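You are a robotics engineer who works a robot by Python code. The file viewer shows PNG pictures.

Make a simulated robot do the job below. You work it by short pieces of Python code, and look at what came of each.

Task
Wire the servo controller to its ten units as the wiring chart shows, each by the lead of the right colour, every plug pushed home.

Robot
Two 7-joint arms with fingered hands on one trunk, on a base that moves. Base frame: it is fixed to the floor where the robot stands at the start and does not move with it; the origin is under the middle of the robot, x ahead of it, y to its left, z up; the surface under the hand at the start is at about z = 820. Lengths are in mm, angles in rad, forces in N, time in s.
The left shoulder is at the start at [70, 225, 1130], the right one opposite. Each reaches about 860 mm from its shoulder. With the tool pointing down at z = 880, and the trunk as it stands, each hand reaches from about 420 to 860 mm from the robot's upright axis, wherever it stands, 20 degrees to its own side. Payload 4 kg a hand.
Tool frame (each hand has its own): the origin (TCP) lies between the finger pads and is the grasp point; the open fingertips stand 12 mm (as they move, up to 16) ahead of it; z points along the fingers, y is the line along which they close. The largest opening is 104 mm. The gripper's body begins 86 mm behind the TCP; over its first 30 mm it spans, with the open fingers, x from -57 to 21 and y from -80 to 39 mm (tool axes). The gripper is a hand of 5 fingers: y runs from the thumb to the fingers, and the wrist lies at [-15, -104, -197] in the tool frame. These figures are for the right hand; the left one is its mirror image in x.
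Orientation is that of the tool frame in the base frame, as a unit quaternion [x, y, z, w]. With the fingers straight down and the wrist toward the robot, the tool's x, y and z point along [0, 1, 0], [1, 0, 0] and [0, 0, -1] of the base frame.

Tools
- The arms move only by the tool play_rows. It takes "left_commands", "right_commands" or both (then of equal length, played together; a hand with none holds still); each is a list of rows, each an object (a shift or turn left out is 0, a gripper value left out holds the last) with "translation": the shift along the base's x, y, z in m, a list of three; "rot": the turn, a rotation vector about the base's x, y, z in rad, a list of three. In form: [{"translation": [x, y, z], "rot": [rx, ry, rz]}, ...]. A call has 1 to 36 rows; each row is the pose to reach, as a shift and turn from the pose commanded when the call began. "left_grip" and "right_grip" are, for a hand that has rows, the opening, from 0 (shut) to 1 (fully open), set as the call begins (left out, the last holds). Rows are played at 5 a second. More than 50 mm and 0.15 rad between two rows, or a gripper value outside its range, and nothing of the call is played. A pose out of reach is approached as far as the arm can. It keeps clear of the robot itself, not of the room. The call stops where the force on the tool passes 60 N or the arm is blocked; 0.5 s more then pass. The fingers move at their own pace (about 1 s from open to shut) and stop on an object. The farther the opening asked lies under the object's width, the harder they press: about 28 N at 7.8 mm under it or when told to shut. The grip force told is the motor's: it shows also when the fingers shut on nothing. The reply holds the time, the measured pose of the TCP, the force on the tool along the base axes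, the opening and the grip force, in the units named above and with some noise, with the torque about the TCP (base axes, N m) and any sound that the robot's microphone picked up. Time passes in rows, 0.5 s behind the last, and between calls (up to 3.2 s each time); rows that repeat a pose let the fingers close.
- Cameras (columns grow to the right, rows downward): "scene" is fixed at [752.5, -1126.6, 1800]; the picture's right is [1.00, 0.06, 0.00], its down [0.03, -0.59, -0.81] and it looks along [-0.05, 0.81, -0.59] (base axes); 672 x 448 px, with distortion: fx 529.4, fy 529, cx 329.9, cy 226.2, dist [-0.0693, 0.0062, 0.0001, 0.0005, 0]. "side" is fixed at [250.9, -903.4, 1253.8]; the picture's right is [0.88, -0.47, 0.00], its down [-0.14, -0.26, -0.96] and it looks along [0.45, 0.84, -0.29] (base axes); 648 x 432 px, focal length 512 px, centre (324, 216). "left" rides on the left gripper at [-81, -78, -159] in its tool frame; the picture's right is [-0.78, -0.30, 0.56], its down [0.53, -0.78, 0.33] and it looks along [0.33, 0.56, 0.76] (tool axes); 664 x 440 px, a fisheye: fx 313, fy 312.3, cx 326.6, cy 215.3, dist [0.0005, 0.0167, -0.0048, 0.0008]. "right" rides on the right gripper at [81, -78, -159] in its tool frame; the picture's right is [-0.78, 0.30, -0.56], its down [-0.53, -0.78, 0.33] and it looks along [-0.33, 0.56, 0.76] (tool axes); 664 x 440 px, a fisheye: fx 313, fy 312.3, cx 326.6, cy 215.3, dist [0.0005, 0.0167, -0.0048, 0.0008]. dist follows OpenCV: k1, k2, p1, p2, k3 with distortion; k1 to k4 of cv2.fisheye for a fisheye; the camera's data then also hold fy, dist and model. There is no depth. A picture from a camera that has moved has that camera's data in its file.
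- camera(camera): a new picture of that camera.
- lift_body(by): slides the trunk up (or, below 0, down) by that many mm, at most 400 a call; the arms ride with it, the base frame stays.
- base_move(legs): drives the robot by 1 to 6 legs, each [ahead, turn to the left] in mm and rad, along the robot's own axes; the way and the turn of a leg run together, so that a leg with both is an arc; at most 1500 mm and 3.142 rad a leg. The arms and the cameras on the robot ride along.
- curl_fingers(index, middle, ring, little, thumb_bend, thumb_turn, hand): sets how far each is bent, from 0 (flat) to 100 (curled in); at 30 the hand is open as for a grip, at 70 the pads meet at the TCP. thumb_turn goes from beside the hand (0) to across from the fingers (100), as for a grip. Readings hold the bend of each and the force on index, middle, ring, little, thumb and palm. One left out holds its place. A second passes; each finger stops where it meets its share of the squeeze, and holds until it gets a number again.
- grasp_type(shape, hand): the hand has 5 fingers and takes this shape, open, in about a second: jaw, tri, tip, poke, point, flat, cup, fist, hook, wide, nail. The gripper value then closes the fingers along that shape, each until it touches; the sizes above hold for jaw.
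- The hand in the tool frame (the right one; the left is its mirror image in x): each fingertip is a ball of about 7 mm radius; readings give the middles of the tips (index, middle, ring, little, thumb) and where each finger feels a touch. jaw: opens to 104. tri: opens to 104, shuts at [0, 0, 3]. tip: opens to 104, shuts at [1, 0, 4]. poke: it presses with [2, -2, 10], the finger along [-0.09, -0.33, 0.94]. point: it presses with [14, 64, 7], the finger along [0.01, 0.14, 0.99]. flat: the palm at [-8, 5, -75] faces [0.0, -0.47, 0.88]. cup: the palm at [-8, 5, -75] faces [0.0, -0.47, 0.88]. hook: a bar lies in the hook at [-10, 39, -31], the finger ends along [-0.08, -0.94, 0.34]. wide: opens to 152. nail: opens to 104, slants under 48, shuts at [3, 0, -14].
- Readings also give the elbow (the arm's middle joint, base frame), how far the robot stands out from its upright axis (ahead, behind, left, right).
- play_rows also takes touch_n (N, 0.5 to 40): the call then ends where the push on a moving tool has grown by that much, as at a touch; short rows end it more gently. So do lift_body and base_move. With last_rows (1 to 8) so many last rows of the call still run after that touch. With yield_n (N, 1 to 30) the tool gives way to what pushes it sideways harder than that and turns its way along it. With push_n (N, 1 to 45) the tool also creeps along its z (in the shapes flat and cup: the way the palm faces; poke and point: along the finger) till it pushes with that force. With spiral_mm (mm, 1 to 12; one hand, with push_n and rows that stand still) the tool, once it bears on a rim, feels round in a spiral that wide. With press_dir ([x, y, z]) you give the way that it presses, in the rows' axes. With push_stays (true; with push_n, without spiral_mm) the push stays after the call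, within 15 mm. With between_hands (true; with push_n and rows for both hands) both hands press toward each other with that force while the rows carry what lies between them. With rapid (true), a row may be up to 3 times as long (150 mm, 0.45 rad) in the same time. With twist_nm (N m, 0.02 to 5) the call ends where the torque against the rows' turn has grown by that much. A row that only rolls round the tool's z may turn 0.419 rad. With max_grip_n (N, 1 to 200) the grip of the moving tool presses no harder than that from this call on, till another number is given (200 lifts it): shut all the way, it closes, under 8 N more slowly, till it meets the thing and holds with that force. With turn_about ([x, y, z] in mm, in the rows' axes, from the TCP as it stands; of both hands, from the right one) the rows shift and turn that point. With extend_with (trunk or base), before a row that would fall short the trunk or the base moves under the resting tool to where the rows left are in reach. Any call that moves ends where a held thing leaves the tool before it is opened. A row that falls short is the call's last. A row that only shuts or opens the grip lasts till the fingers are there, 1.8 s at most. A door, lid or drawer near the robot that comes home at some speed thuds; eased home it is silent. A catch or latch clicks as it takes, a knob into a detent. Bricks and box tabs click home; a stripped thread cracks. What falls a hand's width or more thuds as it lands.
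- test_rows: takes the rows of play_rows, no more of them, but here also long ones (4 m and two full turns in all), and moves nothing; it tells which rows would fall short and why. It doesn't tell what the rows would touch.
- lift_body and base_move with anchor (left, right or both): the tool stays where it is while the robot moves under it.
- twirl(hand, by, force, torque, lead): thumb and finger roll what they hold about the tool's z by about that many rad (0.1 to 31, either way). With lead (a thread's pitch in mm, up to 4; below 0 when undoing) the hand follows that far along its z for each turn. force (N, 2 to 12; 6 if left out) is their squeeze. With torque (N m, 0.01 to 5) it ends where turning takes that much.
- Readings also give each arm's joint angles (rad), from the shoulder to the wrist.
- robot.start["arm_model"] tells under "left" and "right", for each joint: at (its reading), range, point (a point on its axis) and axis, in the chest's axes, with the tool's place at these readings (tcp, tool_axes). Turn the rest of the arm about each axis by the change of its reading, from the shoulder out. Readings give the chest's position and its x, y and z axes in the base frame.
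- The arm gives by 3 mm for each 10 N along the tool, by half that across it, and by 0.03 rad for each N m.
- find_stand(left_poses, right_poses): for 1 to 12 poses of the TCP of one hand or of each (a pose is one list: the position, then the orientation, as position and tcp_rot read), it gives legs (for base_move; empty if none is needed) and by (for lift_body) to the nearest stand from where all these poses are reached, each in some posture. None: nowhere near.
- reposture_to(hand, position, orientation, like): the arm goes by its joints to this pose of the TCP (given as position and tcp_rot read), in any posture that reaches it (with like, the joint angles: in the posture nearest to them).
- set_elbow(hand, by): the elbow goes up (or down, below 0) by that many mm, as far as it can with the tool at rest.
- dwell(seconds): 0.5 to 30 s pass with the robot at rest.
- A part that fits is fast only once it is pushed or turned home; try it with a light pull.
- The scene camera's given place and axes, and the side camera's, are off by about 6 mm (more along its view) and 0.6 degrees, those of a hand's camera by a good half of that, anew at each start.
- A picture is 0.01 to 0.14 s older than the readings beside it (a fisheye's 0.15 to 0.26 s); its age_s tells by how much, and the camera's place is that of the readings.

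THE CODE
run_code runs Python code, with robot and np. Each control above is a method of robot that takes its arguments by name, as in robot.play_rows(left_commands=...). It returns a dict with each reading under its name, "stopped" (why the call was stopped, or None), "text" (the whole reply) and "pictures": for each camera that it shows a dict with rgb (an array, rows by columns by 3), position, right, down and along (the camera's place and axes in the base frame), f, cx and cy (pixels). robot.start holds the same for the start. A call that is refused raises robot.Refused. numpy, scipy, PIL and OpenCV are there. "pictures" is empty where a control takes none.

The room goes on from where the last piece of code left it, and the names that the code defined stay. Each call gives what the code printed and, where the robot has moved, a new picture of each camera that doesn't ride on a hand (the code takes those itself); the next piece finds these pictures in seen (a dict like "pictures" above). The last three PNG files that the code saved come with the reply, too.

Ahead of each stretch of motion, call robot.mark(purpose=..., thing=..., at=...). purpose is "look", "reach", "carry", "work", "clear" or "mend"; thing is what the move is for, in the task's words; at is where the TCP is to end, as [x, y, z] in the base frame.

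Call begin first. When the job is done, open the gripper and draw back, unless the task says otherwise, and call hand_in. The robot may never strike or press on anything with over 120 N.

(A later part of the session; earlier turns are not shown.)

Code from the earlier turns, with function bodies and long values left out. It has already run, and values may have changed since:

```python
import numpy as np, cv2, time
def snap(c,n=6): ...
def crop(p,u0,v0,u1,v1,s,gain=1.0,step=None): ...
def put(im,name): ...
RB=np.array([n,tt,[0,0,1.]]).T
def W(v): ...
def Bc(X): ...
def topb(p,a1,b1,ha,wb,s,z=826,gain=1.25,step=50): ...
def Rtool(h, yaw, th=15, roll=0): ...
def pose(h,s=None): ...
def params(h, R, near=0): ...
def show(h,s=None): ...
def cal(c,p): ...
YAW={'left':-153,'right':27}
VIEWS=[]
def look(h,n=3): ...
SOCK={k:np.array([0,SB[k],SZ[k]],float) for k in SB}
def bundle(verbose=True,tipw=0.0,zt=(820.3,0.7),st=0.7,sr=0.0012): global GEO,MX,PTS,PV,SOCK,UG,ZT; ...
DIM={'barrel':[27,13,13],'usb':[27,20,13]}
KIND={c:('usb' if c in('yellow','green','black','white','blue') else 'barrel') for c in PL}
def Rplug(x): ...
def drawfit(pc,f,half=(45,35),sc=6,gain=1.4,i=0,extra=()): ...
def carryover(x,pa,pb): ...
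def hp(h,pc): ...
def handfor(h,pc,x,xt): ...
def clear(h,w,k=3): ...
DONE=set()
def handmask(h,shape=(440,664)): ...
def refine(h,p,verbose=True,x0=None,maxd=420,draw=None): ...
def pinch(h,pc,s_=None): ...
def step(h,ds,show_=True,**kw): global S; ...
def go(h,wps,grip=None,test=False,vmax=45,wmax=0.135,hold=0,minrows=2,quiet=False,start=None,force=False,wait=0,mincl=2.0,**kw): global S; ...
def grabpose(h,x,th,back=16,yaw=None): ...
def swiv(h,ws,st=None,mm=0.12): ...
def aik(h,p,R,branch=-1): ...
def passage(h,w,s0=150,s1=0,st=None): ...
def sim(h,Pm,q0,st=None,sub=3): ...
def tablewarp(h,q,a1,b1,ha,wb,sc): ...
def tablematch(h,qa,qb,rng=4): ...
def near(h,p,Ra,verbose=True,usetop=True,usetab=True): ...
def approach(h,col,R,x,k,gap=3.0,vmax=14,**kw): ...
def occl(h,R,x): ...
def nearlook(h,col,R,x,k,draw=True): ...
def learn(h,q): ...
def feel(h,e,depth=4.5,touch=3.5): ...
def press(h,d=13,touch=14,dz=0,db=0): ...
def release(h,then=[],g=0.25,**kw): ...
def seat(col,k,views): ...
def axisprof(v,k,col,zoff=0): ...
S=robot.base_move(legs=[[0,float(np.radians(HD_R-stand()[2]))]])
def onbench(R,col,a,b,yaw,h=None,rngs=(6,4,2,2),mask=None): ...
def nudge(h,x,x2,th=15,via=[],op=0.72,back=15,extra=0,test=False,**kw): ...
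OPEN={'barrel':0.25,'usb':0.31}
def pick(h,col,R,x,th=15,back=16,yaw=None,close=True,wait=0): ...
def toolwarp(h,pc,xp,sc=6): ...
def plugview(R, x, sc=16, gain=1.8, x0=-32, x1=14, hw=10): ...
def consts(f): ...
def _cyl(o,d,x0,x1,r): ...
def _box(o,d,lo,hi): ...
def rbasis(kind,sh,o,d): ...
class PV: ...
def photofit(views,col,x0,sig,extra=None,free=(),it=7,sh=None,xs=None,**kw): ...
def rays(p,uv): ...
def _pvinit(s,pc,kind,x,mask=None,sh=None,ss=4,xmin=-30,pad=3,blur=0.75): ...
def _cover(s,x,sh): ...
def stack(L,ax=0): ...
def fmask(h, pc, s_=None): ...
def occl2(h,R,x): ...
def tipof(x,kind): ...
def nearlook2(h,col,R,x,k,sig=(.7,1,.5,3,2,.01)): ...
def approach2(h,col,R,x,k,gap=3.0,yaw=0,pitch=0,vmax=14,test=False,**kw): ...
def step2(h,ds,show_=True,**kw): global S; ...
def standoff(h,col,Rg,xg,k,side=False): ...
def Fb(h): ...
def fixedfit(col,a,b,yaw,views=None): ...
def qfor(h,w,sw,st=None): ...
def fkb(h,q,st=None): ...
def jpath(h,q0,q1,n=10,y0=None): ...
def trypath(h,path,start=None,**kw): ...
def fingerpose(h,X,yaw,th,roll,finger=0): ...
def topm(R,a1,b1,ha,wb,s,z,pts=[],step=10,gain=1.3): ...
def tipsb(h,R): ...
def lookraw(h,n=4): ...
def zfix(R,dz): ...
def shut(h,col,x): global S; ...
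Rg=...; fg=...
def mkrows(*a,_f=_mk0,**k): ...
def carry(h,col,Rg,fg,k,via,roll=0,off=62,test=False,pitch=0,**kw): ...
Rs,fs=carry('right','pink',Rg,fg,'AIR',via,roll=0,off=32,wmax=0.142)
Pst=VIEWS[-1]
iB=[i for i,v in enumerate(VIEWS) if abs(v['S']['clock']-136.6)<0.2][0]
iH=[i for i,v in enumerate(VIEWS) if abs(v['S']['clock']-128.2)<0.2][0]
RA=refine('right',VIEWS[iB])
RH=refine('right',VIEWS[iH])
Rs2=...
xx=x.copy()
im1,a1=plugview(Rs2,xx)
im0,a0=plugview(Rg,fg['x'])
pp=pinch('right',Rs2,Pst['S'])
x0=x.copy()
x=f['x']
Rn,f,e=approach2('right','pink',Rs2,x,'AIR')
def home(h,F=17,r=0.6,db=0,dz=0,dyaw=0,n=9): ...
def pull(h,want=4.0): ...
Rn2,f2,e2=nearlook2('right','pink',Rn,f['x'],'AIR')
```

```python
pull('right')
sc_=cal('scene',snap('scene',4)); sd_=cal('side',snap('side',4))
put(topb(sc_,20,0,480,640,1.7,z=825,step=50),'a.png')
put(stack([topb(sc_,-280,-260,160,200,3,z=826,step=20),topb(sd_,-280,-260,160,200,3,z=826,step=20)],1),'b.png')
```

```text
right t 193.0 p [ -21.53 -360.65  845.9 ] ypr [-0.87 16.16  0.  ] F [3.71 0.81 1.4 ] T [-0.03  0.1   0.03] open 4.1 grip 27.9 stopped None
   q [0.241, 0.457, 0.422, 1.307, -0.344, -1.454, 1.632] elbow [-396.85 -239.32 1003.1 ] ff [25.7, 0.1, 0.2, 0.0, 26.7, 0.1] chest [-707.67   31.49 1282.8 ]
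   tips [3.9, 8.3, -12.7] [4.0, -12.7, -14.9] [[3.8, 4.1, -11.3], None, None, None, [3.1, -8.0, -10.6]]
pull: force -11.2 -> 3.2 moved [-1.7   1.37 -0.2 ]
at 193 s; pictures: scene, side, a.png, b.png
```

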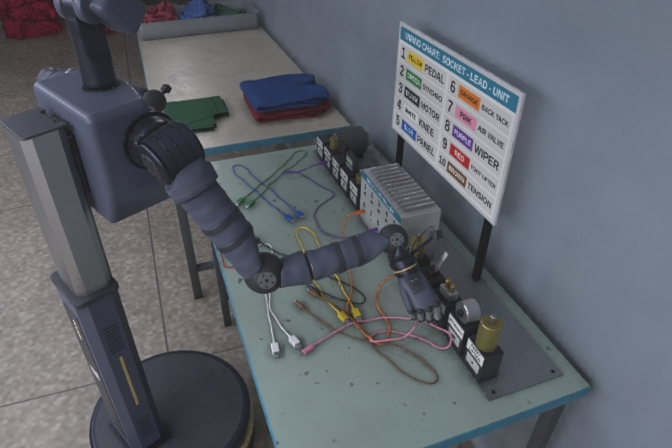

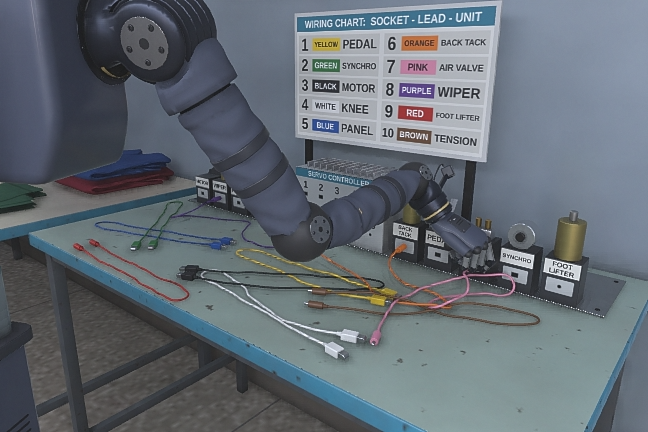

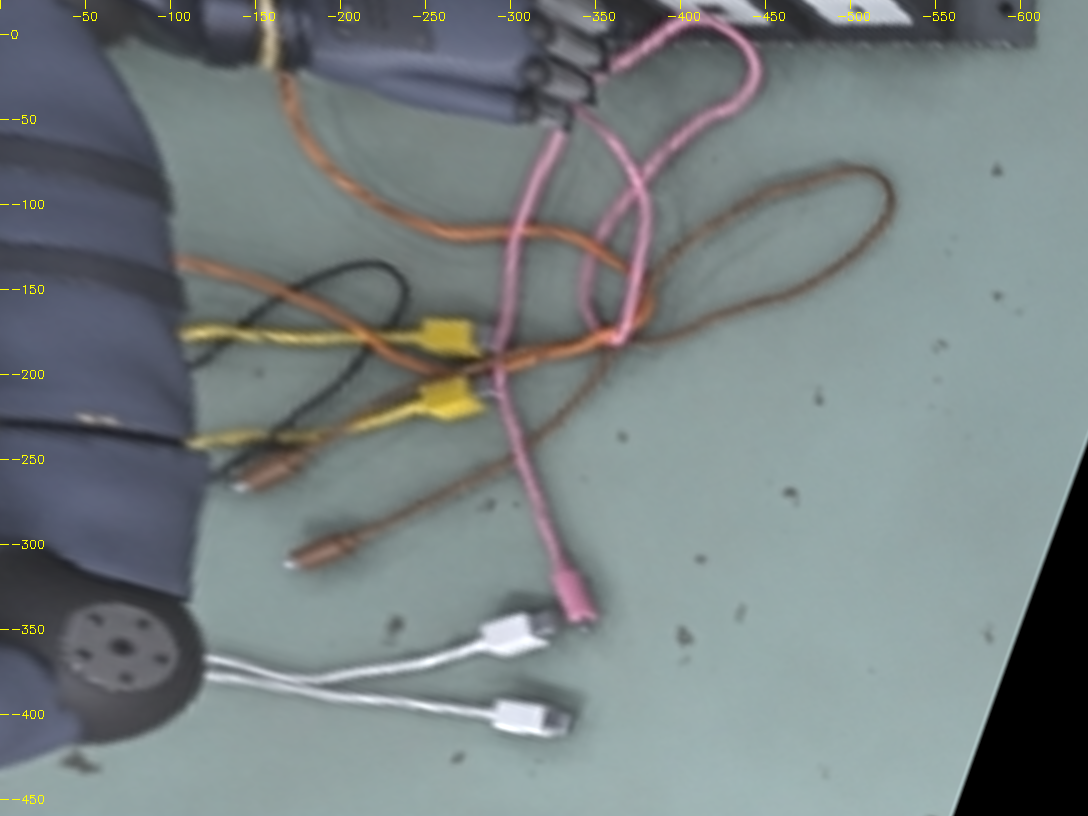

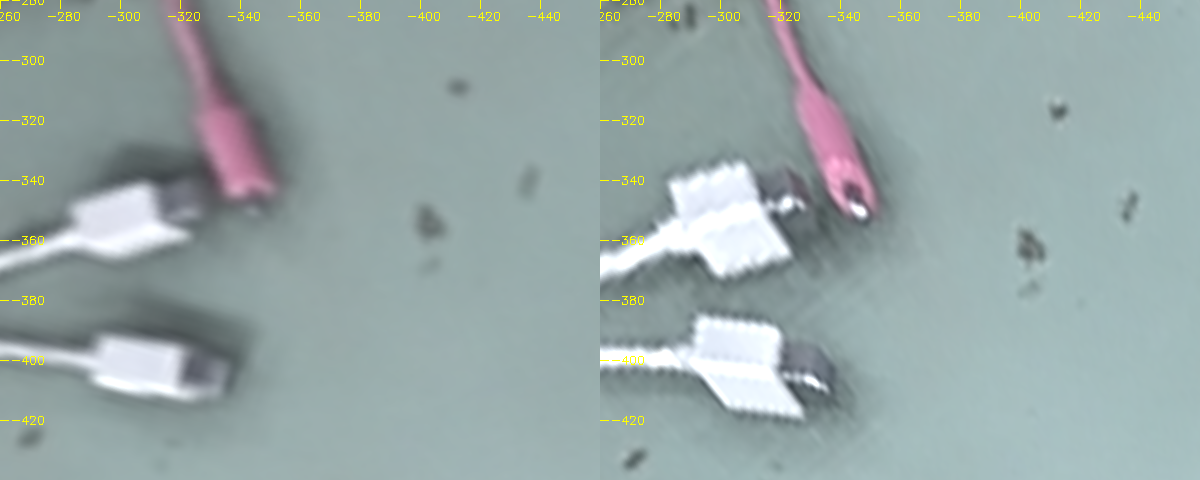

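```python
DONE.add('AIR')
fp1=fixedfit('pink',-341,-343,203); x1=fp1['x']; Rp=Rplug(x1)
def fpose(h,X,yaw,th,roll,t): return np.r_[np.array(X)-Rtool(h,yaw,th,roll)@np.array(t),yaw,th,roll]
T58={'right':[0.5,37.2,-4.7],'left':[-0.5,37.2,-4.7]}
g0=x1[:3]+Rp@[-22,-15.5,0]; g0[2]=ZT+12.3; w0=fpose('right',g0,x1[3],15,6,T58['right']); print(g0,w0)
robot.mark(purpose='clear',thing='pink plug in AIR VALVE',at=W([-85,-368,900]).tolist())
release('right',then=[[-85,-368,900,10,15,0]],hold=1)
V1=look('right')
robot.mark(purpose='reach',thing='second pink plug',at=W(w0[:3]).tolist())
go('right',[[-170,-360,915,60,10,0],[-260,-350,900,135,7,2],w0+[0,0,28,0,0,0]],grip=0.58,hold=3,wmax=0.145)
R1=refine('right',V1,verbose=False); R1['h']='right'; seat('pink','AIR',[R1])
R=zfix(lookraw('right'),-2.3); f=onbench(R,'pink',*x1[[0,1,3]],mask=handmask('right')*0); T=tipsb('right',R)
put(stack([crop(V1,150,100,450,350,2,1.3,100),topm(R,-280,-280,100,110,5,ZT+6,[(T[0],7.3)])],1),'a.png')
```

```text
pink [-343.51 -343.45  825.57  202.15] 0.24 49
[-328.98 -320.8   831.67] [-315.52 -355.79  830.92  202.15   15.      6.  ]
right t 195.6 p [ -86.22 -368.73  899.5 ] ypr [ 9.82 14.73 -0.02] F [ 0.2 -0.3  0.2] T [-0.03  0.02 -0.02] open 26.5 grip 0.1 stopped None
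   q [-0.019, 0.464, 0.553, 1.73, -0.171, -1.578, 1.391] elbow [-465.1  -275.22  994.5 ] ff [0.0, 0.0, 0.0, 0.1, 0.0, 0.0] chest [-707.28   30.35 1281.9 ]
right t 201.5 p [-317.2 -356.   858.7] ypr [-157.73   14.91    5.9 ] F [ 0.52  0.21 -0.3 ] T [ 0.02 -0.02  0.  ] open 60.2 grip 0.0 stopped None
   q [-0.806, 1.005, 0.56, 1.59, 1.649, -1.625, -1.745] elbow [-517.62 -444.33 1151.8 ] ff [0.0, 0.1, 0.0, 0.1, 0.1, 0.1] chest [-707.24   30.44 1281.7 ]
seat pink AIR gap 0.94 [-1.06  0.01 -0.  ] 51 0.46
pink [-345.31 -344.62  825.57  202.05] 0.36 49
at 202 s; pictures: scene, side, a.png
```

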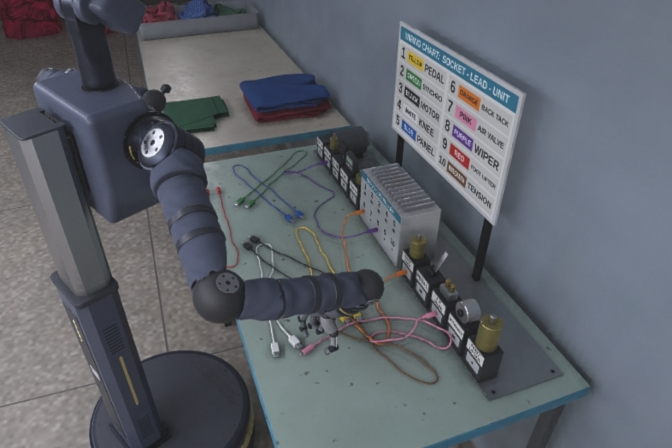

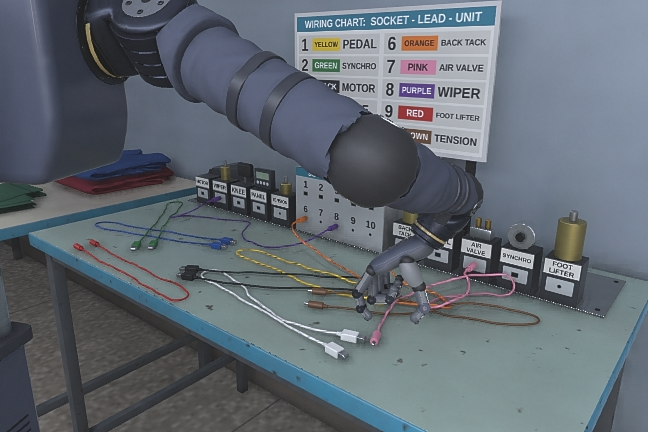

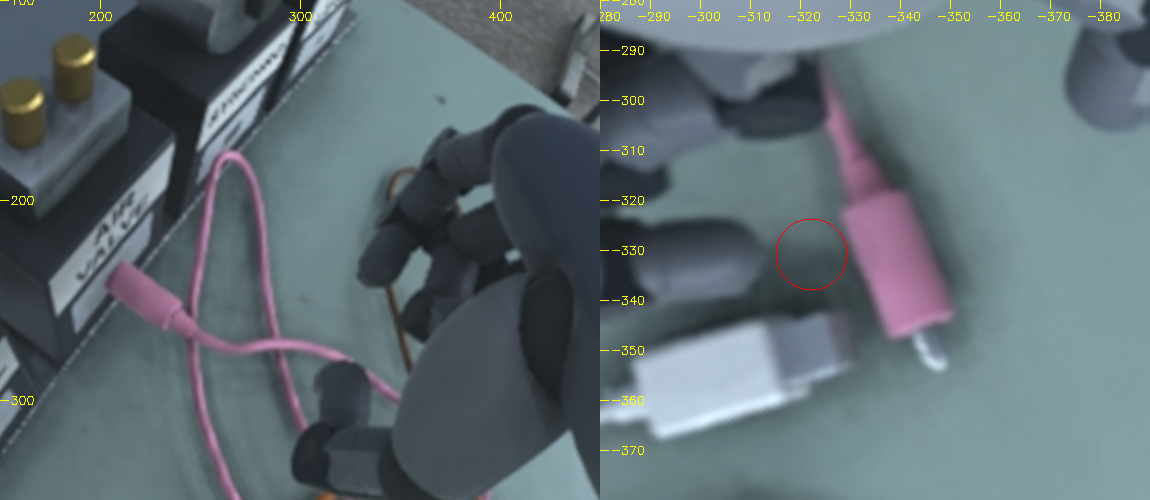

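```python
def sweep(h,col,R,x,xb=-20,yb=-16,d=27,th=15,roll=6,hover_th=17,g=0.25,fw=0,zc=12.3):
    sg=1 if h=='right' else -1; Rp=Rplug(x); g0=x[:3]+Rp@[xb,yb*sg,0]; g0[2]=ZT+zc-(R['dx'][2]!=0)*2.0
    wa=fingerpose(h,g0,x[3],th,roll*sg); wb=wa+np.r_[Rp@[fw,d*sg,0],0,0,0]
    robot.mark(purpose='work',thing='push the %s plug clear of its neighbour'%col,at=W(wb[:3]).tolist())
    go(h,[wa+[0,0,12,0,0,0],wa],start=hp(h,R),vmax=8,touch_n=4,quiet=True)
    if S['stopped']: show(h); print(S.get(h+'_touch')); raise RuntimeError('touched on the way down')
    p,Rt=pose(h); e=params(h,Rt,YAW[h]); go(h,[np.r_[p+(wb-wa)[:3],e]],vmax=8,quiet=True)
    xn=np.array(x,float); xn[:3]+=Rp@[fw*.5,(d+yb+13.5+(DIM[KIND[col]][1]/2-6.2)+5)*sg,0]; w=grabpose(h,xn,hover_th,16); p=pose(h)[0]
    robot.mark(purpose='reach',thing=col+' plug',at=W(w[:3]).tolist())
    go(h,[np.r_[p+[0,0,12],e],w+[0,0,26,0,0,0]],grip=g,hold=3,vmax=14)
    R=zfix(lookraw(h),-2.3); f=onbench(R,col,*xn[[0,1,3]],mask=fmask(h,R),rngs=(12,8,5,3,2))
    put(stack([drawfit(R,f,(60,40),5,gain=1.5),topm(R,xn[0]+60,xn[1]+60,120,120,4,ZT+6)],1),'a.png'); return R,f
R,f=sweep('right','pink',R,f['x'],xb=-22,yb=-16.5)
```

```text
right t 206.6 p [-322.13 -366.84  839.  ] ypr [-158.13   17.37    0.17] F [0.34 0.29 0.6 ] T [0.   0.01 0.01] open 25.2 grip 0.1 stopped None
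   q [-0.696, 1.018, 0.44, 1.414, 1.707, -1.679, -1.854] elbow [-503.56 -437.81 1142.1 ] ff [0.0, 0.1, 0.0, 0.0, 0.0, 0.1] chest [-707.02   30.46 1281.7 ]
pink [-334.07 -367.06  825.57  215.66] 0.48 54
at 207 s; pictures: scene, side, a.png
```

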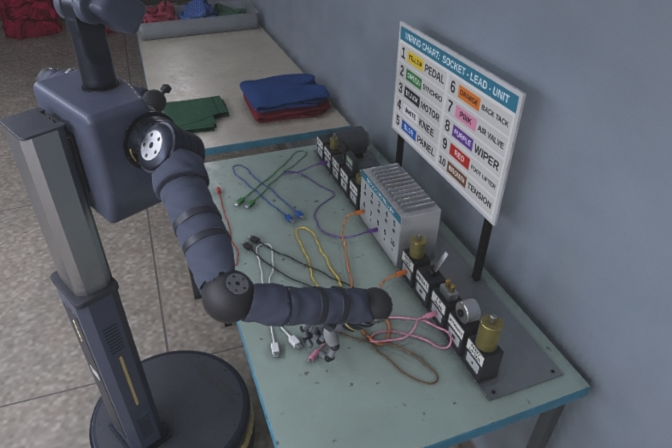

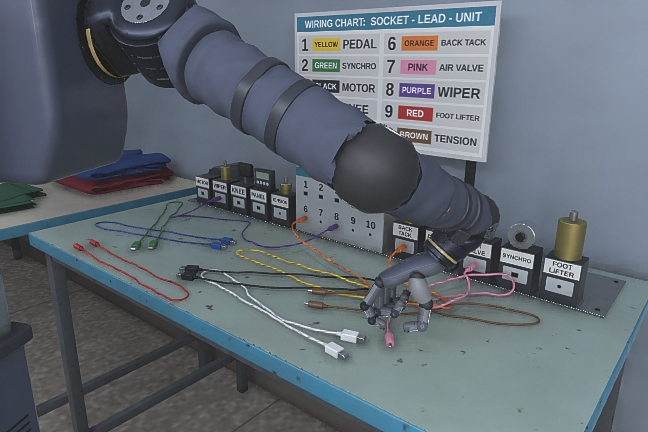

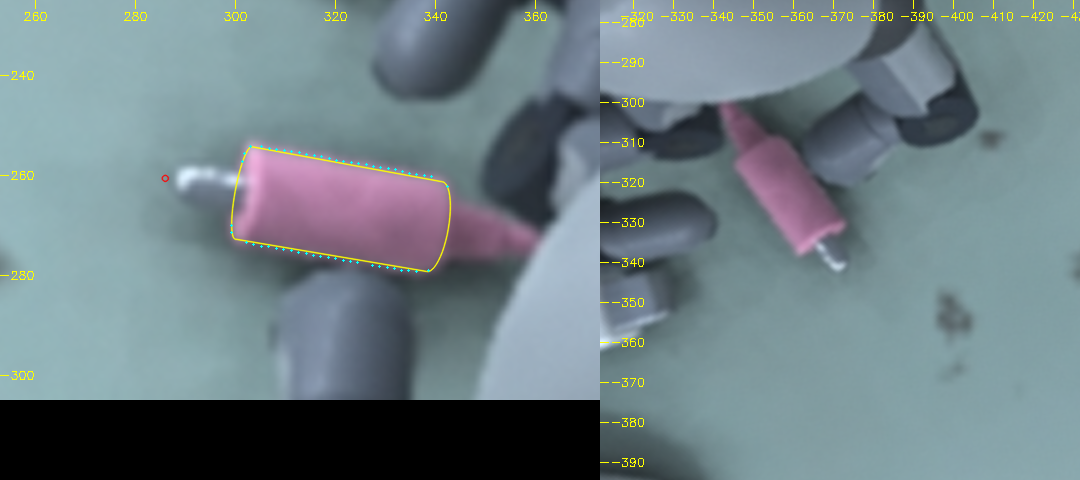

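```python
def pick(h,col,R,x,th=15,back=16,yaw=None,close=True,wait=0,shift=0):
    sg=1 if h=='right' else -1; w=grabpose(h,x,th,back,yaw); sh=Rplug(x)@[0,shift*sg,0]; w[:3]+=sh; st=hp(h,R); print('grab',w,clear(h,w,2))
    go(h,[w+[0,0,max(8,min(14,st[0][2]-w[2]-8)),0,0,0],w-[0,0,6,0,0,0]],start=st,vmax=5,wmax=0.05,touch_n=3,wait=wait,grip=OPEN[KIND[col]] if wait else None,quiet=True)
    print('   at',pose(h)[0],'tips',S[h+'_fingertips'][0],S[h+'_fingertips'][4],S.get(h+'_touch'))
    if abs(pose(h)[0][2]-w[2])>4 or not S['stopped']: raise RuntimeError('touch at an unexpected height')
    xx=np.array(x,float); xx[:3]+=sh
    if close: return shut(h,col,xx)
Rg,fg=pick('right','pink',R,f['x'],th=16,yaw=211,shift=6)
```

```text
grab [-319.14 -362.16  813.91  211.     16.      0.  ] [(160.9, 'wrist', 'SYNCHROtop'), (170.4, 'wrist', 'AIRtop')]
   >> stopped in row 10 (right hand): the force on the tool changed by as much as was asked; the commanded pose now lies on the row's line, as far along as the tool got
   at [-317.44 -361.44  814.7 ] tips [2.6, 20.3, -12.5] [1.8, -20.6, -14.5] [None, None, None, None, [-1.9, -23.1, -7.5]]
right t 211.6 p [-316.64 -362.1   812.7 ] ypr [-149.11   15.53   -0.15] F [-0.11  1.02  2.7 ] T [-0.01 -0.05  0.02] open 6.3 grip 27.6 stopped None
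   q [-0.581, 1.037, 0.265, 1.361, 1.66, -1.653, -1.995] elbow [-481.3  -431.18 1133.7 ] ff [25.3, 0.0, 0.0, 0.1, 24.7, 0.1] chest [-708.18   31.06 1283.  ]
   tips [3.9, 8.5, -14.2] [2.4, -12.7, -17.1] [[3.4, 4.8, -12.7], None, None, None, [3.7, -8.5, -13.1]]
held [-330.29 -373.6   825.57  215.38   -0.      0.  ] 0.38 25 dz -0.6 pinch in plug [-17.54   0.66   2.  ]
at 212 s; pictures: scene, side, a.png
```

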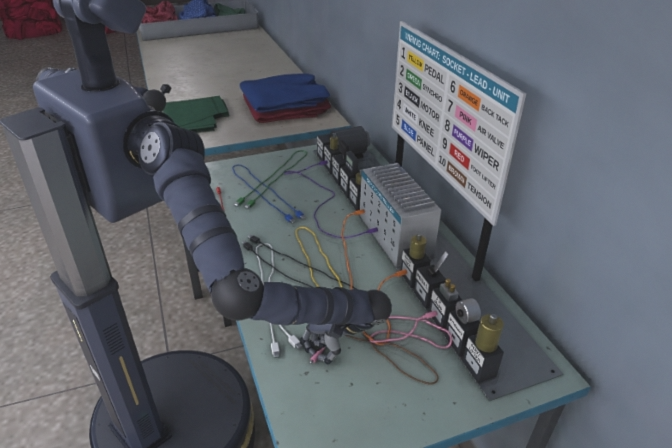

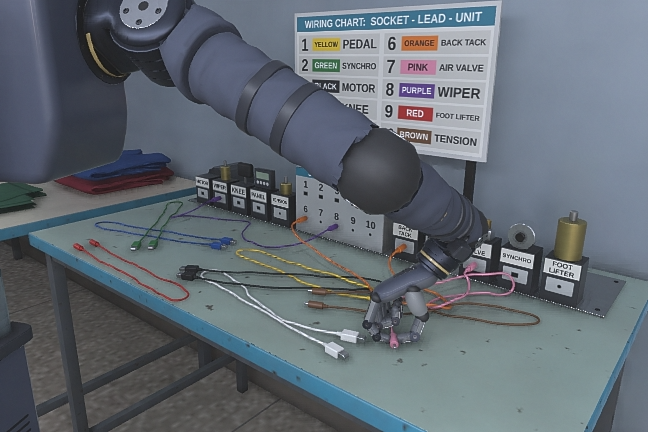

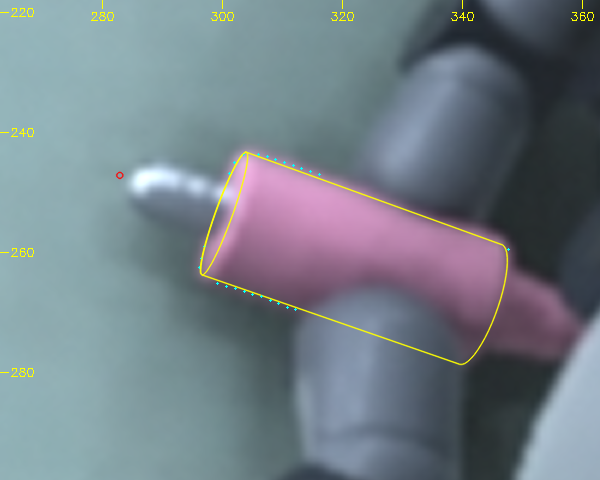

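```python
via=[[-290,-320,870,170,9,0],[-225,-230,895,110,10,0],[-175,-100,900,52,12,5],[-130,15,878,12,14,10]]
carry('right','pink',Rg,fg,'7',via,roll=11,off=62,test=True,wmax=0.142)
w=handfor('right',Rg,fg['x'],[SOCK['7'][0]-62,*SOCK['7'][1:],0,0,11]); swiv('right',[w,w+[62,0,0,0,0,0]]+via)
```

```text
31 every row is in reach [-83.7   47.61 849.47  -4.7   14.84  10.97] home [(6.8, 'thIP', 'ctrl'), (10.2, 'tipT', 'ctrl'), (13.1, 'thMCP', 'ctrl')]
    [-0.64  1.05  0.33  1.4   1.68 -1.67 -1.97] 0 1145
    [-0.78  0.93  0.62  1.54  1.75 -1.57 -1.68] 0 1138
    [-0.82  0.8   0.75  1.69  1.71 -1.38 -1.31] 0 1122
    [-0.83  0.71  0.77  1.86  1.57 -1.16 -0.85] 0 1109
    [-0.78  0.64  0.7   2.05  1.2  -1.   -0.23] 0 1089
    [-0.58  0.5   0.54  2.2   0.65 -1.14  0.38] 0 1035
    [-0.3   0.32  0.32  2.25  0.14 -1.46  0.81] 0 980
    [-0.04  0.12  0.11  2.14 -0.3  -1.71  1.13] 0 955
    [ 0.18 -0.09  0.02  1.87 -0.62 -1.82  1.5 ] 0 963
    [ 0.42 -0.22  0.1   1.43 -0.78 -1.8   1.98] 0 997
    [ 0.68 -0.14  0.17  1.01 -0.73 -1.68  2.1 ] 0 1042
[-84.  48. 849.  -5.] d 531 [(-20, 0, 'z', 1011, 1001, 'best', -14, 0.19), (59, 59, 'z', 1082, 1082, 'best', 59, 0.13)]
[-22.  48. 849.  -5.] d 580 [(-29, 85, 'z', 1055, 1152, 'best', -10, 0.29)]
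[-290. -320.  870.  170.] d 461 [(-180, -165, 'z', 1361, 1354, 'best', -180, 0.31), (45, 135, 'z', 1028, 1304, 'best', 70, 0.43), (175, 175, 'z', 1360, 1360, 'best', 175, 0.21)]
[-225. -230.  895.  110.] d 354 [(-165, -165, 'z', 1389, 1389, 'best', -165, 0.13), (-140, -80, 'z', 1344, 1136, 'best', -105, 0.35), (-14, 85, 'z', 960, 1155, 'best', 20, 0.42), (105, 155, 'z', 1232, 1376, 'best', 125, 0.42)]
[-175. -100.  900.   52.] d 329 [(-14, 115, 'z', 960, 1275, 'best', 0, 0.32)]
[-130.   15.  878.   12.] d 448 [(-14, -5, 'z', 978, 972, 'best', -14, 0.18), (70, 75, 'z', 1105, 1122, 'best', 75, 0.16)]
at 212 s; pictures: scene, side
```

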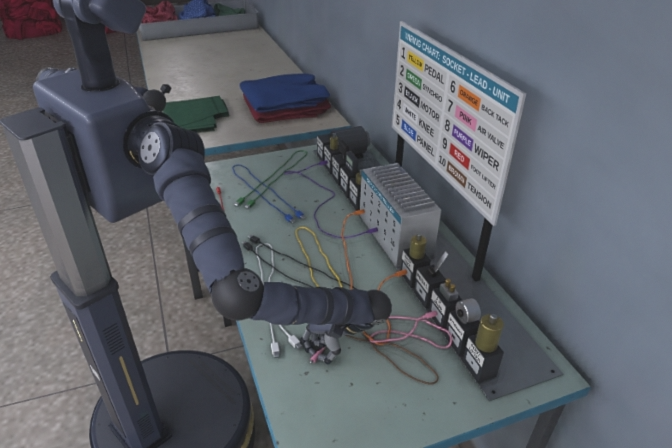

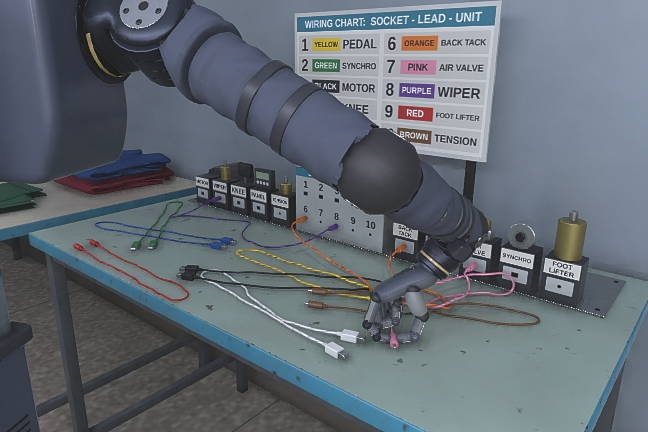

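```python
Rs,fs=carry('right','pink',Rg,fg,'7',via,roll=11,off=62,wmax=0.142)
im1,a1=plugview(Rs,np.r_[fs['x'][:4],0,fs['x'][5]]); im0,a0=plugview(Rg,fg['x']); print(a0,a1)
put(np.vstack([im0,im1]),'a.png')
```

```text
31 every row is in reach [-83.7   47.61 849.47  -4.7   14.84  10.97] home [(6.8, 'thIP', 'ctrl'), (10.2, 'tipT', 'ctrl'), (13.1, 'thMCP', 'ctrl')]
right t 218.1 p [-84.41  49.81 847.8 ] ypr [-4.3  15.12 10.88] F [-0.04  0.67 -1.1 ] T [ 0.01 -0.02  0.  ] open 5.4 grip 12.5 stopped None
   q [0.487, -0.01, -0.166, 1.318, -0.456, -1.899, 2.234] elbow [-395.91  -57.11 1001.1 ] ff [11.6, 0.1, 0.0, 0.0, 11.2, 0.0] chest [-707.99   30.98 1283.5 ]
swivel 5
refine n 129 ['1', '10', '2', '3', '4', '7', '9', 'TENSION', 'ctrl'] [ 1.74  1.12 -1.9 ] [-0.01  0.1   0.06] sd [0.11 0.14 0.11] med 0.16 bias [0.17 0.  ]
rigid [-65.19  48.29 862.45   0.44   0.24  10.99] 
edge  [-63.82  49.16 862.84   0.42   0.53  10.99] 
photo [-64.62  49.19 862.84   0.25   9.84  10.99] sd [0.13 0.18 0.61 0.6  1.11 0.  ] 3.48 1263 pinch in plug [-16.68  -0.62   2.98] was [-17.54   0.66   2.  ] sock [ -5.2   46.45 863.43]
   tips [4.7, 9.5, -12.5] [3.2, -12.3, -15.1] [[3.6, 3.7, -12.5], None, None, None, [3.8, -8.2, -13.7]]
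7.4364571360788645 6.991376386318087
at 218 s; pictures: scene, side, b.png, a.png
```

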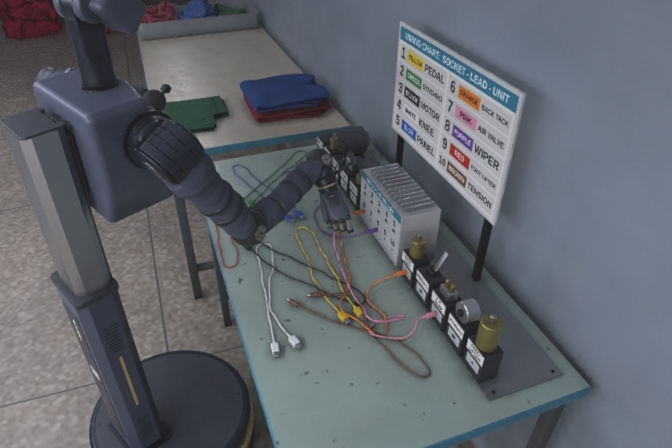

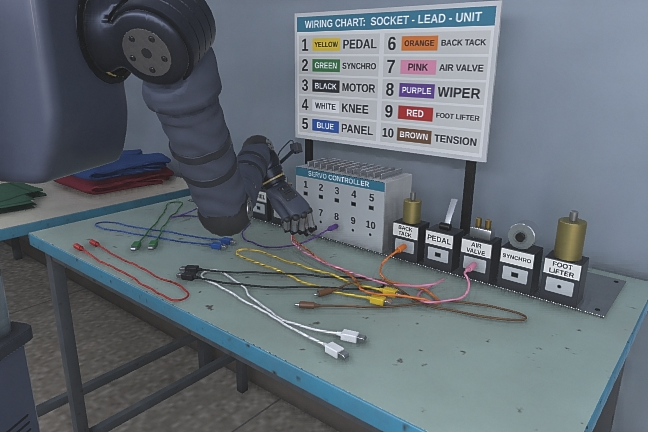

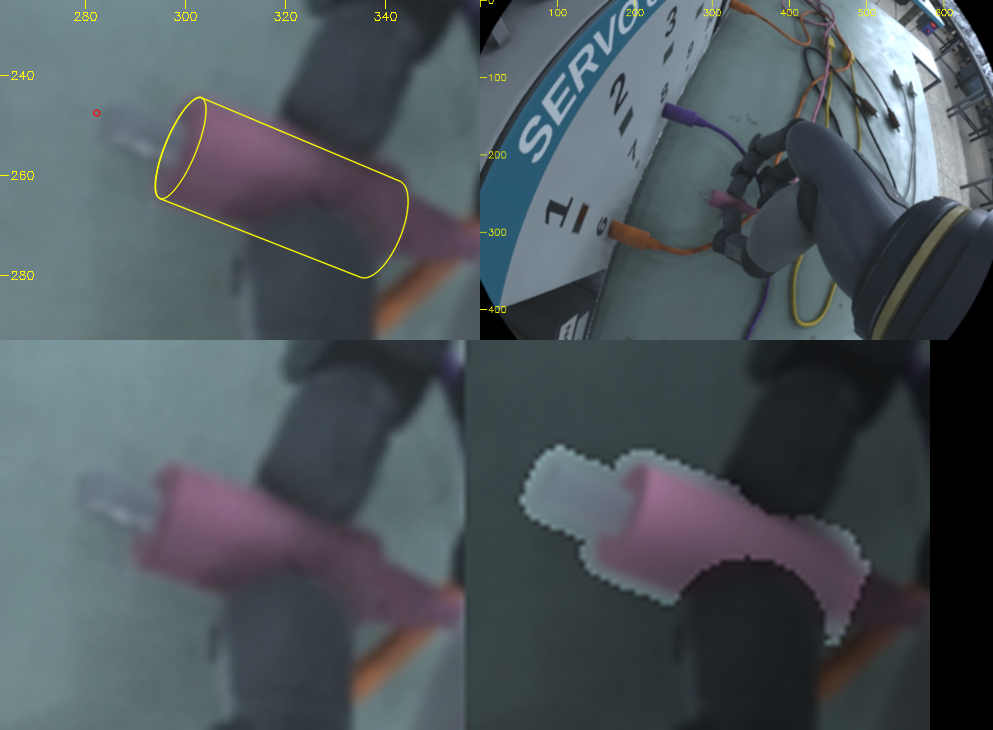

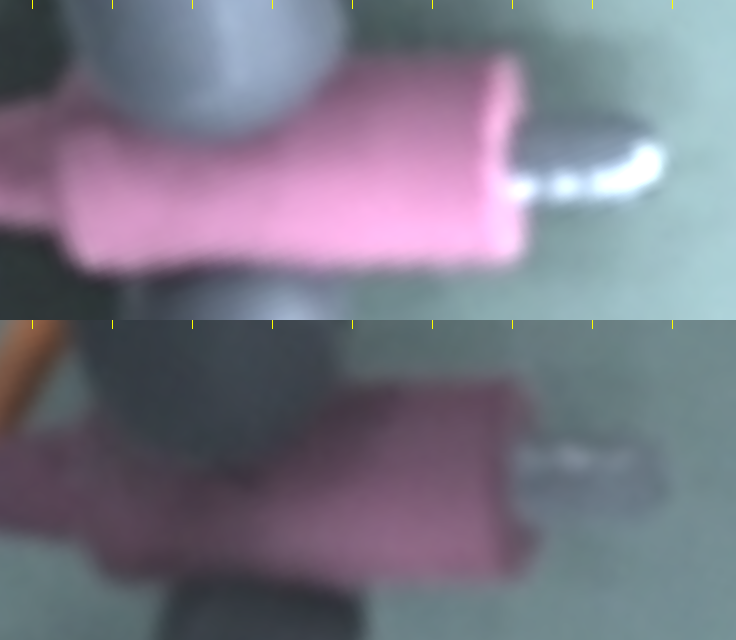

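```python
COLOF={'1':'yellow','2':'green','3':'black','4':'white','5':'blue','6':'orange','7':'pink','8':'purple','9':'red','10':'brown','PEDAL':'yellow','SYNCHRO':'green','MOTOR':'black','KNEE':'white','PANEL':'blue','BACK':'orange','AIR':'pink','WIPER':'purple','FOOT':'red','TENSION':'brown'}
def handballs(h,op):
    d=op/2+7.5; it=np.array([3.5,d-2,-13.5]); tt=np.array([3,-d-2,-15.5])
    B={'iT':(it,7.3),'iDIP':(it+[0,17,-7],8.3),'iPIP':([4,31+(d-10)*.5,-39],10),'tT':(tt,8.3),'tIP':(tt+[0,-22,0],9.5),'tMCP':([3,-42-(d-10)*.3,-48],11),'mid':([-10,18,-40],9),'ring':([-28,15,-45],9)}
    return {k:(np.array(c,float)*[1 if h=='right' else -1,1,1],r) for k,(c,r) in B.items()}
def plugclear(h,w,op=5,skip=(),k=3):
    w=np.r_[w,np.zeros(6-len(w))]; R=Rtool(h,*w[3:]); out=[]
    for nm,(c,r) in handballs(h,op).items():
        X=w[:3]+R@c
        for s in DONE:
            if s in skip: continue
            d=X-SOCK[s]; da=max(0,-28-d[0])
            dist=np.hypot(max(0,np.hypot(d[1],d[2])-6.2),da) if KIND[COLOF[s]]=='barrel' else np.linalg.norm([da,max(0,abs(d[1])-10),max(0,abs(d[2])-6.5)])
            out.append((round(float(dist-r),1),nm,s))
    return sorted(out)[:k]
x=fs['x'].copy(); x[4]=8; x[3]=0.3
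for roll in (9,11,13,15):
    xt=np.array([-6,*SOCK['7'][1:],0,2.5,roll]); w=handfor('right',Rs,x,xt); print(roll,w,plugclear('right',w),plugclear('right',w,15))
Rn,f,e=approach2('right','pink',Rs,x,'7',pitch=2.5)
```

```text
9 [-24.34  46.25 850.68  -5.6    9.71   8.52] [(5.2, 'tIP', '6'), (8.2, 'iDIP', '8'), (9.3, 'iPIP', '8')] [(1.1, 'tIP', '6'), (3.2, 'iDIP', '8'), (7.7, 'iPIP', '8')]
11 [-24.34  46.66 850.68  -5.55   9.51  10.51] [(5.9, 'tIP', '6'), (7.8, 'iPIP', '8'), (7.9, 'iDIP', '8')] [(2.0, 'tIP', '6'), (2.9, 'iDIP', '8'), (6.2, 'iPIP', '8')]
13 [-24.34  47.08 850.7   -5.5    9.31  12.5 ] [(6.3, 'iPIP', '8'), (6.6, 'tIP', '6'), (7.6, 'iDIP', '8')] [(2.7, 'iDIP', '8'), (3.1, 'tIP', '6'), (4.6, 'iPIP', '8')]
15 [-24.34  47.5  850.73  -5.46   9.12  14.49] [(4.9, 'iPIP', '8'), (7.5, 'iDIP', '8'), (7.5, 'tIP', '6')] [(2.6, 'iDIP', '8'), (3.1, 'iPIP', '8'), (4.1, 'tIP', '6')]
to [-36.23  46.66 850.26  -5.55   9.51  10.51] home clearance [(6.5, 'thIP', 'ctrl'), (7.9, 'thMC', 'ctrl'), (10.0, 'thMCP', 'ctrl')]
{}
right t 219.8 p [-39.13  47.44 851.  ] ypr [-5.66  9.63 10.42] F [-0.06 -1.17  0.1 ] T [-0.03  0.01  0.02] open 5.3 grip 12.6 stopped None
   q [0.679, 0.005, -0.103, 1.025, -0.405, -1.852, 2.185] elbow [-344.72  -40.92 1041.4 ] ff [11.5, 0.0, 0.1, 0.0, 11.2, 0.1] chest [-707.94   30.85 1283.5 ]
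near [ 1.53  0.83 -2.27] [-0.07  0.03  0.13] sd [0.19 0.12 0.17] {'c10l': 0.08, 'c10r': -0.06, 'c9l': 0.01, 'c9r': -0.07, 'ctf': 0.06} table 7 0.89
rigid [-19.56  47.29 862.76  -0.03   2.5   10.79] [-4.67  0.84 -0.24] 
fit   [-19.56  47.29 862.76  -0.03   2.5   10.79] nan 0 tip-socket [-4.67  0.84 -0.24]
at 220 s; pictures: scene, side, b.png
```

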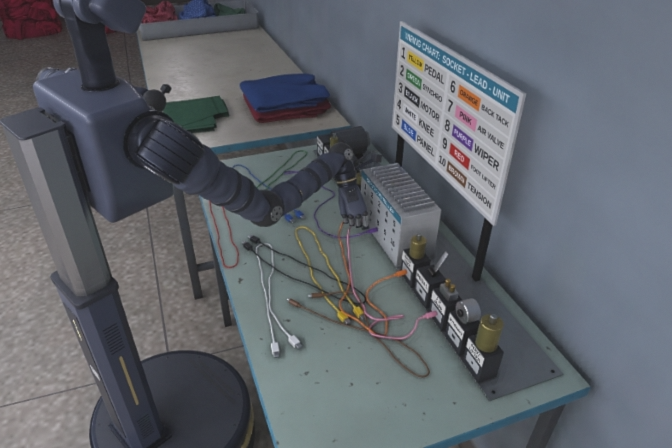

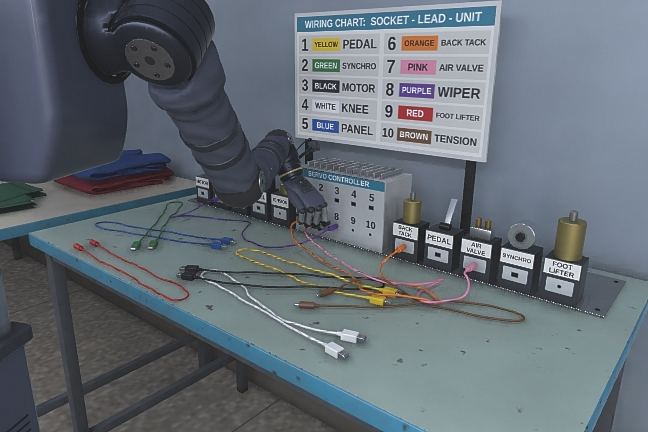

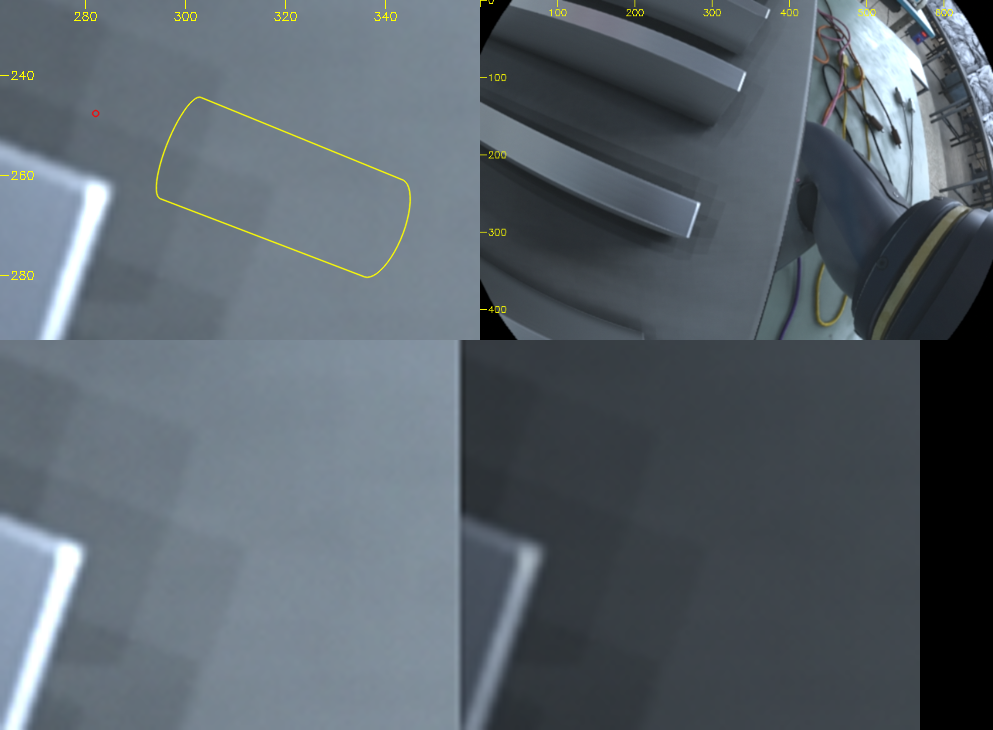

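```python
def nearlook3(h,col,R,x,k):
    P=look(h,3); Rn=near(h,P,R); Rn['S']=P['S']; x0=carryover(x,R,Rn); e=tipof(x0,KIND[col])-SOCK[k]; print('rigid',x0,'tip-socket',e); return Rn,dict(x=x0),e
robot.mark(purpose='work',thing='pink plug into socket 7',at=W([-24,47,851]).tolist())
feel('right',e-[0,0.6,0.4])
Rn2,f2,e2=nearlook3('right','pink',Rs,x,'7')
if e2[0]>1.5:
    print('snap',home('right'))
    Rn3,f3,e3=nearlook3('right','pink',Rs,x,'7')
```

```text
right t 221.7 p [-33.57  47.25 851.3 ] ypr [-5.54  9.64 10.41] F [0.01 1.3  0.4 ] T [-0.01  0.02  0.1 ] open 5.2 grip 24.0 stopped stopped in row 7 (right hand): the force on the tool changed by as much as was asked; the commanded pose now lies on the row's line, as far along as the tool got
   q [0.698, 0.007, -0.099, 0.995, -0.403, -1.836, 2.183] elbow [-342.64  -39.09 1043.7 ] ff [20.9, 0.0, 0.0, 0.0, 21.4, 0.1] chest [-708.14   31.15 1283.5 ]
   tips [4.0, 8.7, -13.7] [3.6, -13.2, -14.9] [[2.6, 3.7, -11.9], None, None, None, [5.6, -7.4, -12.5]]
   >> stopped in row 7 (right hand): the force on the tool changed by as much as was asked; the commanded pose now lies on the row's line, as far along as the tool got
near [ 0.59  1.96 -2.46] [-0.02 -0.01  0.16] sd [0.18 0.12 0.12] {'c10l': 0.04, 'c10r': -0.16, 'c8l': 0.54, 'c8r': -0.05, 'c9l': 0.0, 'c9r': -0.07, 'ctf': 0.06} table 9 0.47
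rigid [-13.73  48.04 863.59   0.2    2.54  10.88] tip-socket [1.16 1.63 0.6 ]
at 222 s; pictures: scene, side
```

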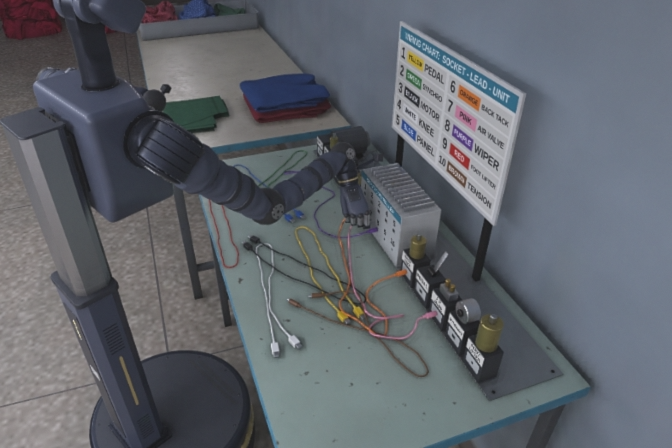

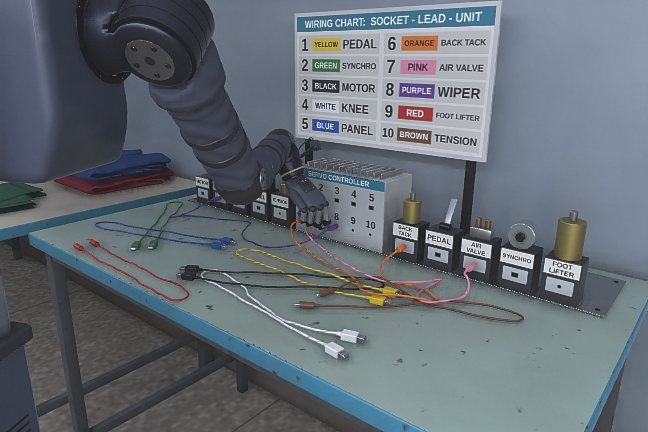

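```python
ok=home('right',db=0.3,dyaw=2)
Rn3,f3,e3=nearlook3('right','pink',Rs,x,'7')
if ok: pull('right')
```

```text
right t 223.9 p [-25.3  48.3 852.1] ypr [-3.85  8.9  10.52] F [-13.96   1.91   0.7 ] T [-0.02 -0.21  0.06] open 5.2 grip 28.0 stopped None
   q [0.733, 0.016, -0.098, 0.927, -0.391, -1.799, 2.157] elbow [-332.79  -39.68 1053.1 ] ff [25.3, 0.0, 0.0, 0.0, 25.2, 0.1] chest [-709.13   32.66 1283.6 ]
   tips [4.0, 8.7, -13.7] [2.9, -12.3, -16.1] [[2.4, 4.4, -12.8], None, None, None, [4.5, -8.3, -13.1]]
   >> heard: snap
near [-0.72  1.65 -2.14] [-0.06  0.04  0.13] sd [0.26 0.27 0.21] {'c8l': 0.47, 'c8r': -0.1, 'c9l': -0.01, 'c9r': -0.11, 'ctf': 0.06} table 4 1.12
rigid [ -6.31  48.27 862.75   1.75   1.93  10.98] tip-socket [ 8.58  2.12 -0.34]
right t 225.7 p [-25.83  46.79 851.  ] ypr [-3.69  9.39 10.55] F [ 1.8   3.47 -0.8 ] T [-0.02 -0.02  0.09] open 4.6 grip 28.3 stopped None
   q [0.714, 0.016, -0.099, 0.967, -0.394, -1.812, 2.152] elbow [-337.93  -38.48 1045.5 ] ff [24.7, 0.0, 0.0, 0.1, 26.9, 0.1] chest [-707.07   32.65 1282.7 ]
   tips [4.0, 8.7, -13.7] [3.4, -13.2, -14.9] [[3.7, 4.1, -11.6], None, None, None, [5.9, -8.7, -12.8]]
pull: force -14.0 -> 1.4 moved [-0.53 -1.51 -1.1 ]
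at 226 s; pictures: scene, side
```

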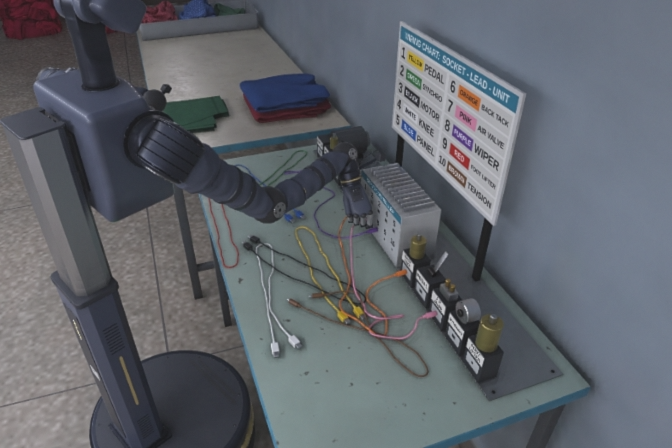

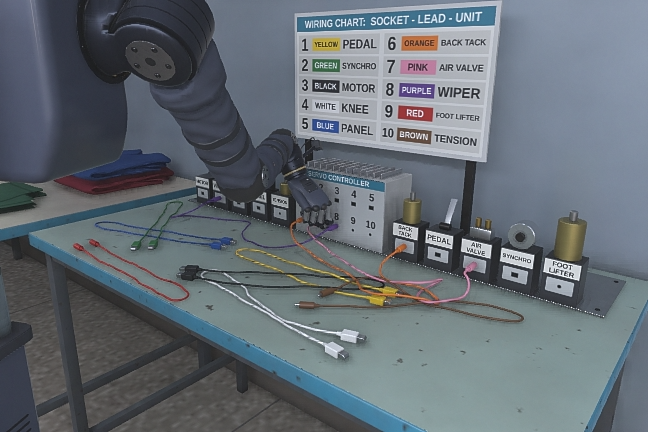

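```python
step('right',[[-1,0.4,0],[-1.8,0.8,0],[-1.8,0.8,0],[-1.8,0.8,0]],touch_n=4); print(Fb('right'))
def pull(h,want=4.0):
    F=Fb(h)[0]; p0=pose(h)[0]; d=(want-F)/1.62+0.4; n_=int(np.ceil(d/2.0))
    step(h,[[-a,0,0] for a in np.r_[np.arange(1,n_+1)*d/n_,d,d]],touch_n=float(np.clip(-F+want+2.5,2,30))); F1=Fb(h)[0]
    print('pull: force',round(F,1),'->',round(F1,1),'moved',pose(h)[0]-p0)
sc_=cal('scene',snap('scene',6)); sd_=cal('side',snap('side',6))
put(topb(sc_,20,20,440,600,2,z=824,step=50),'a.png')
put(crop(sd_,280,230,540,340,4.5,1.1,20),'b.png')
```

```text
right t 226.7 p [-26.79  47.85 851.8 ] ypr [-3.7   9.27 10.57] F [ 4.6   2.39 -1.1 ] T [-0.07  0.05  0.08] open 4.6 grip 28.3 stopped None
   q [0.712, 0.012, -0.099, 0.972, -0.398, -1.815, 2.154] elbow [-335.04  -38.08 1048.3 ] ff [24.7, 0.0, 0.1, 0.1, 26.1, 0.1] chest [-705.83   32.24 1284.3 ]
   tips [4.0, 8.7, -13.7] [3.4, -13.2, -14.9] [[3.2, 3.3, -12.0], None, None, None, [5.7, -7.6, -12.6]]
[ 4.34  2.36 -1.64]
at 227 s; pictures: scene, side, a.png, b.png
```

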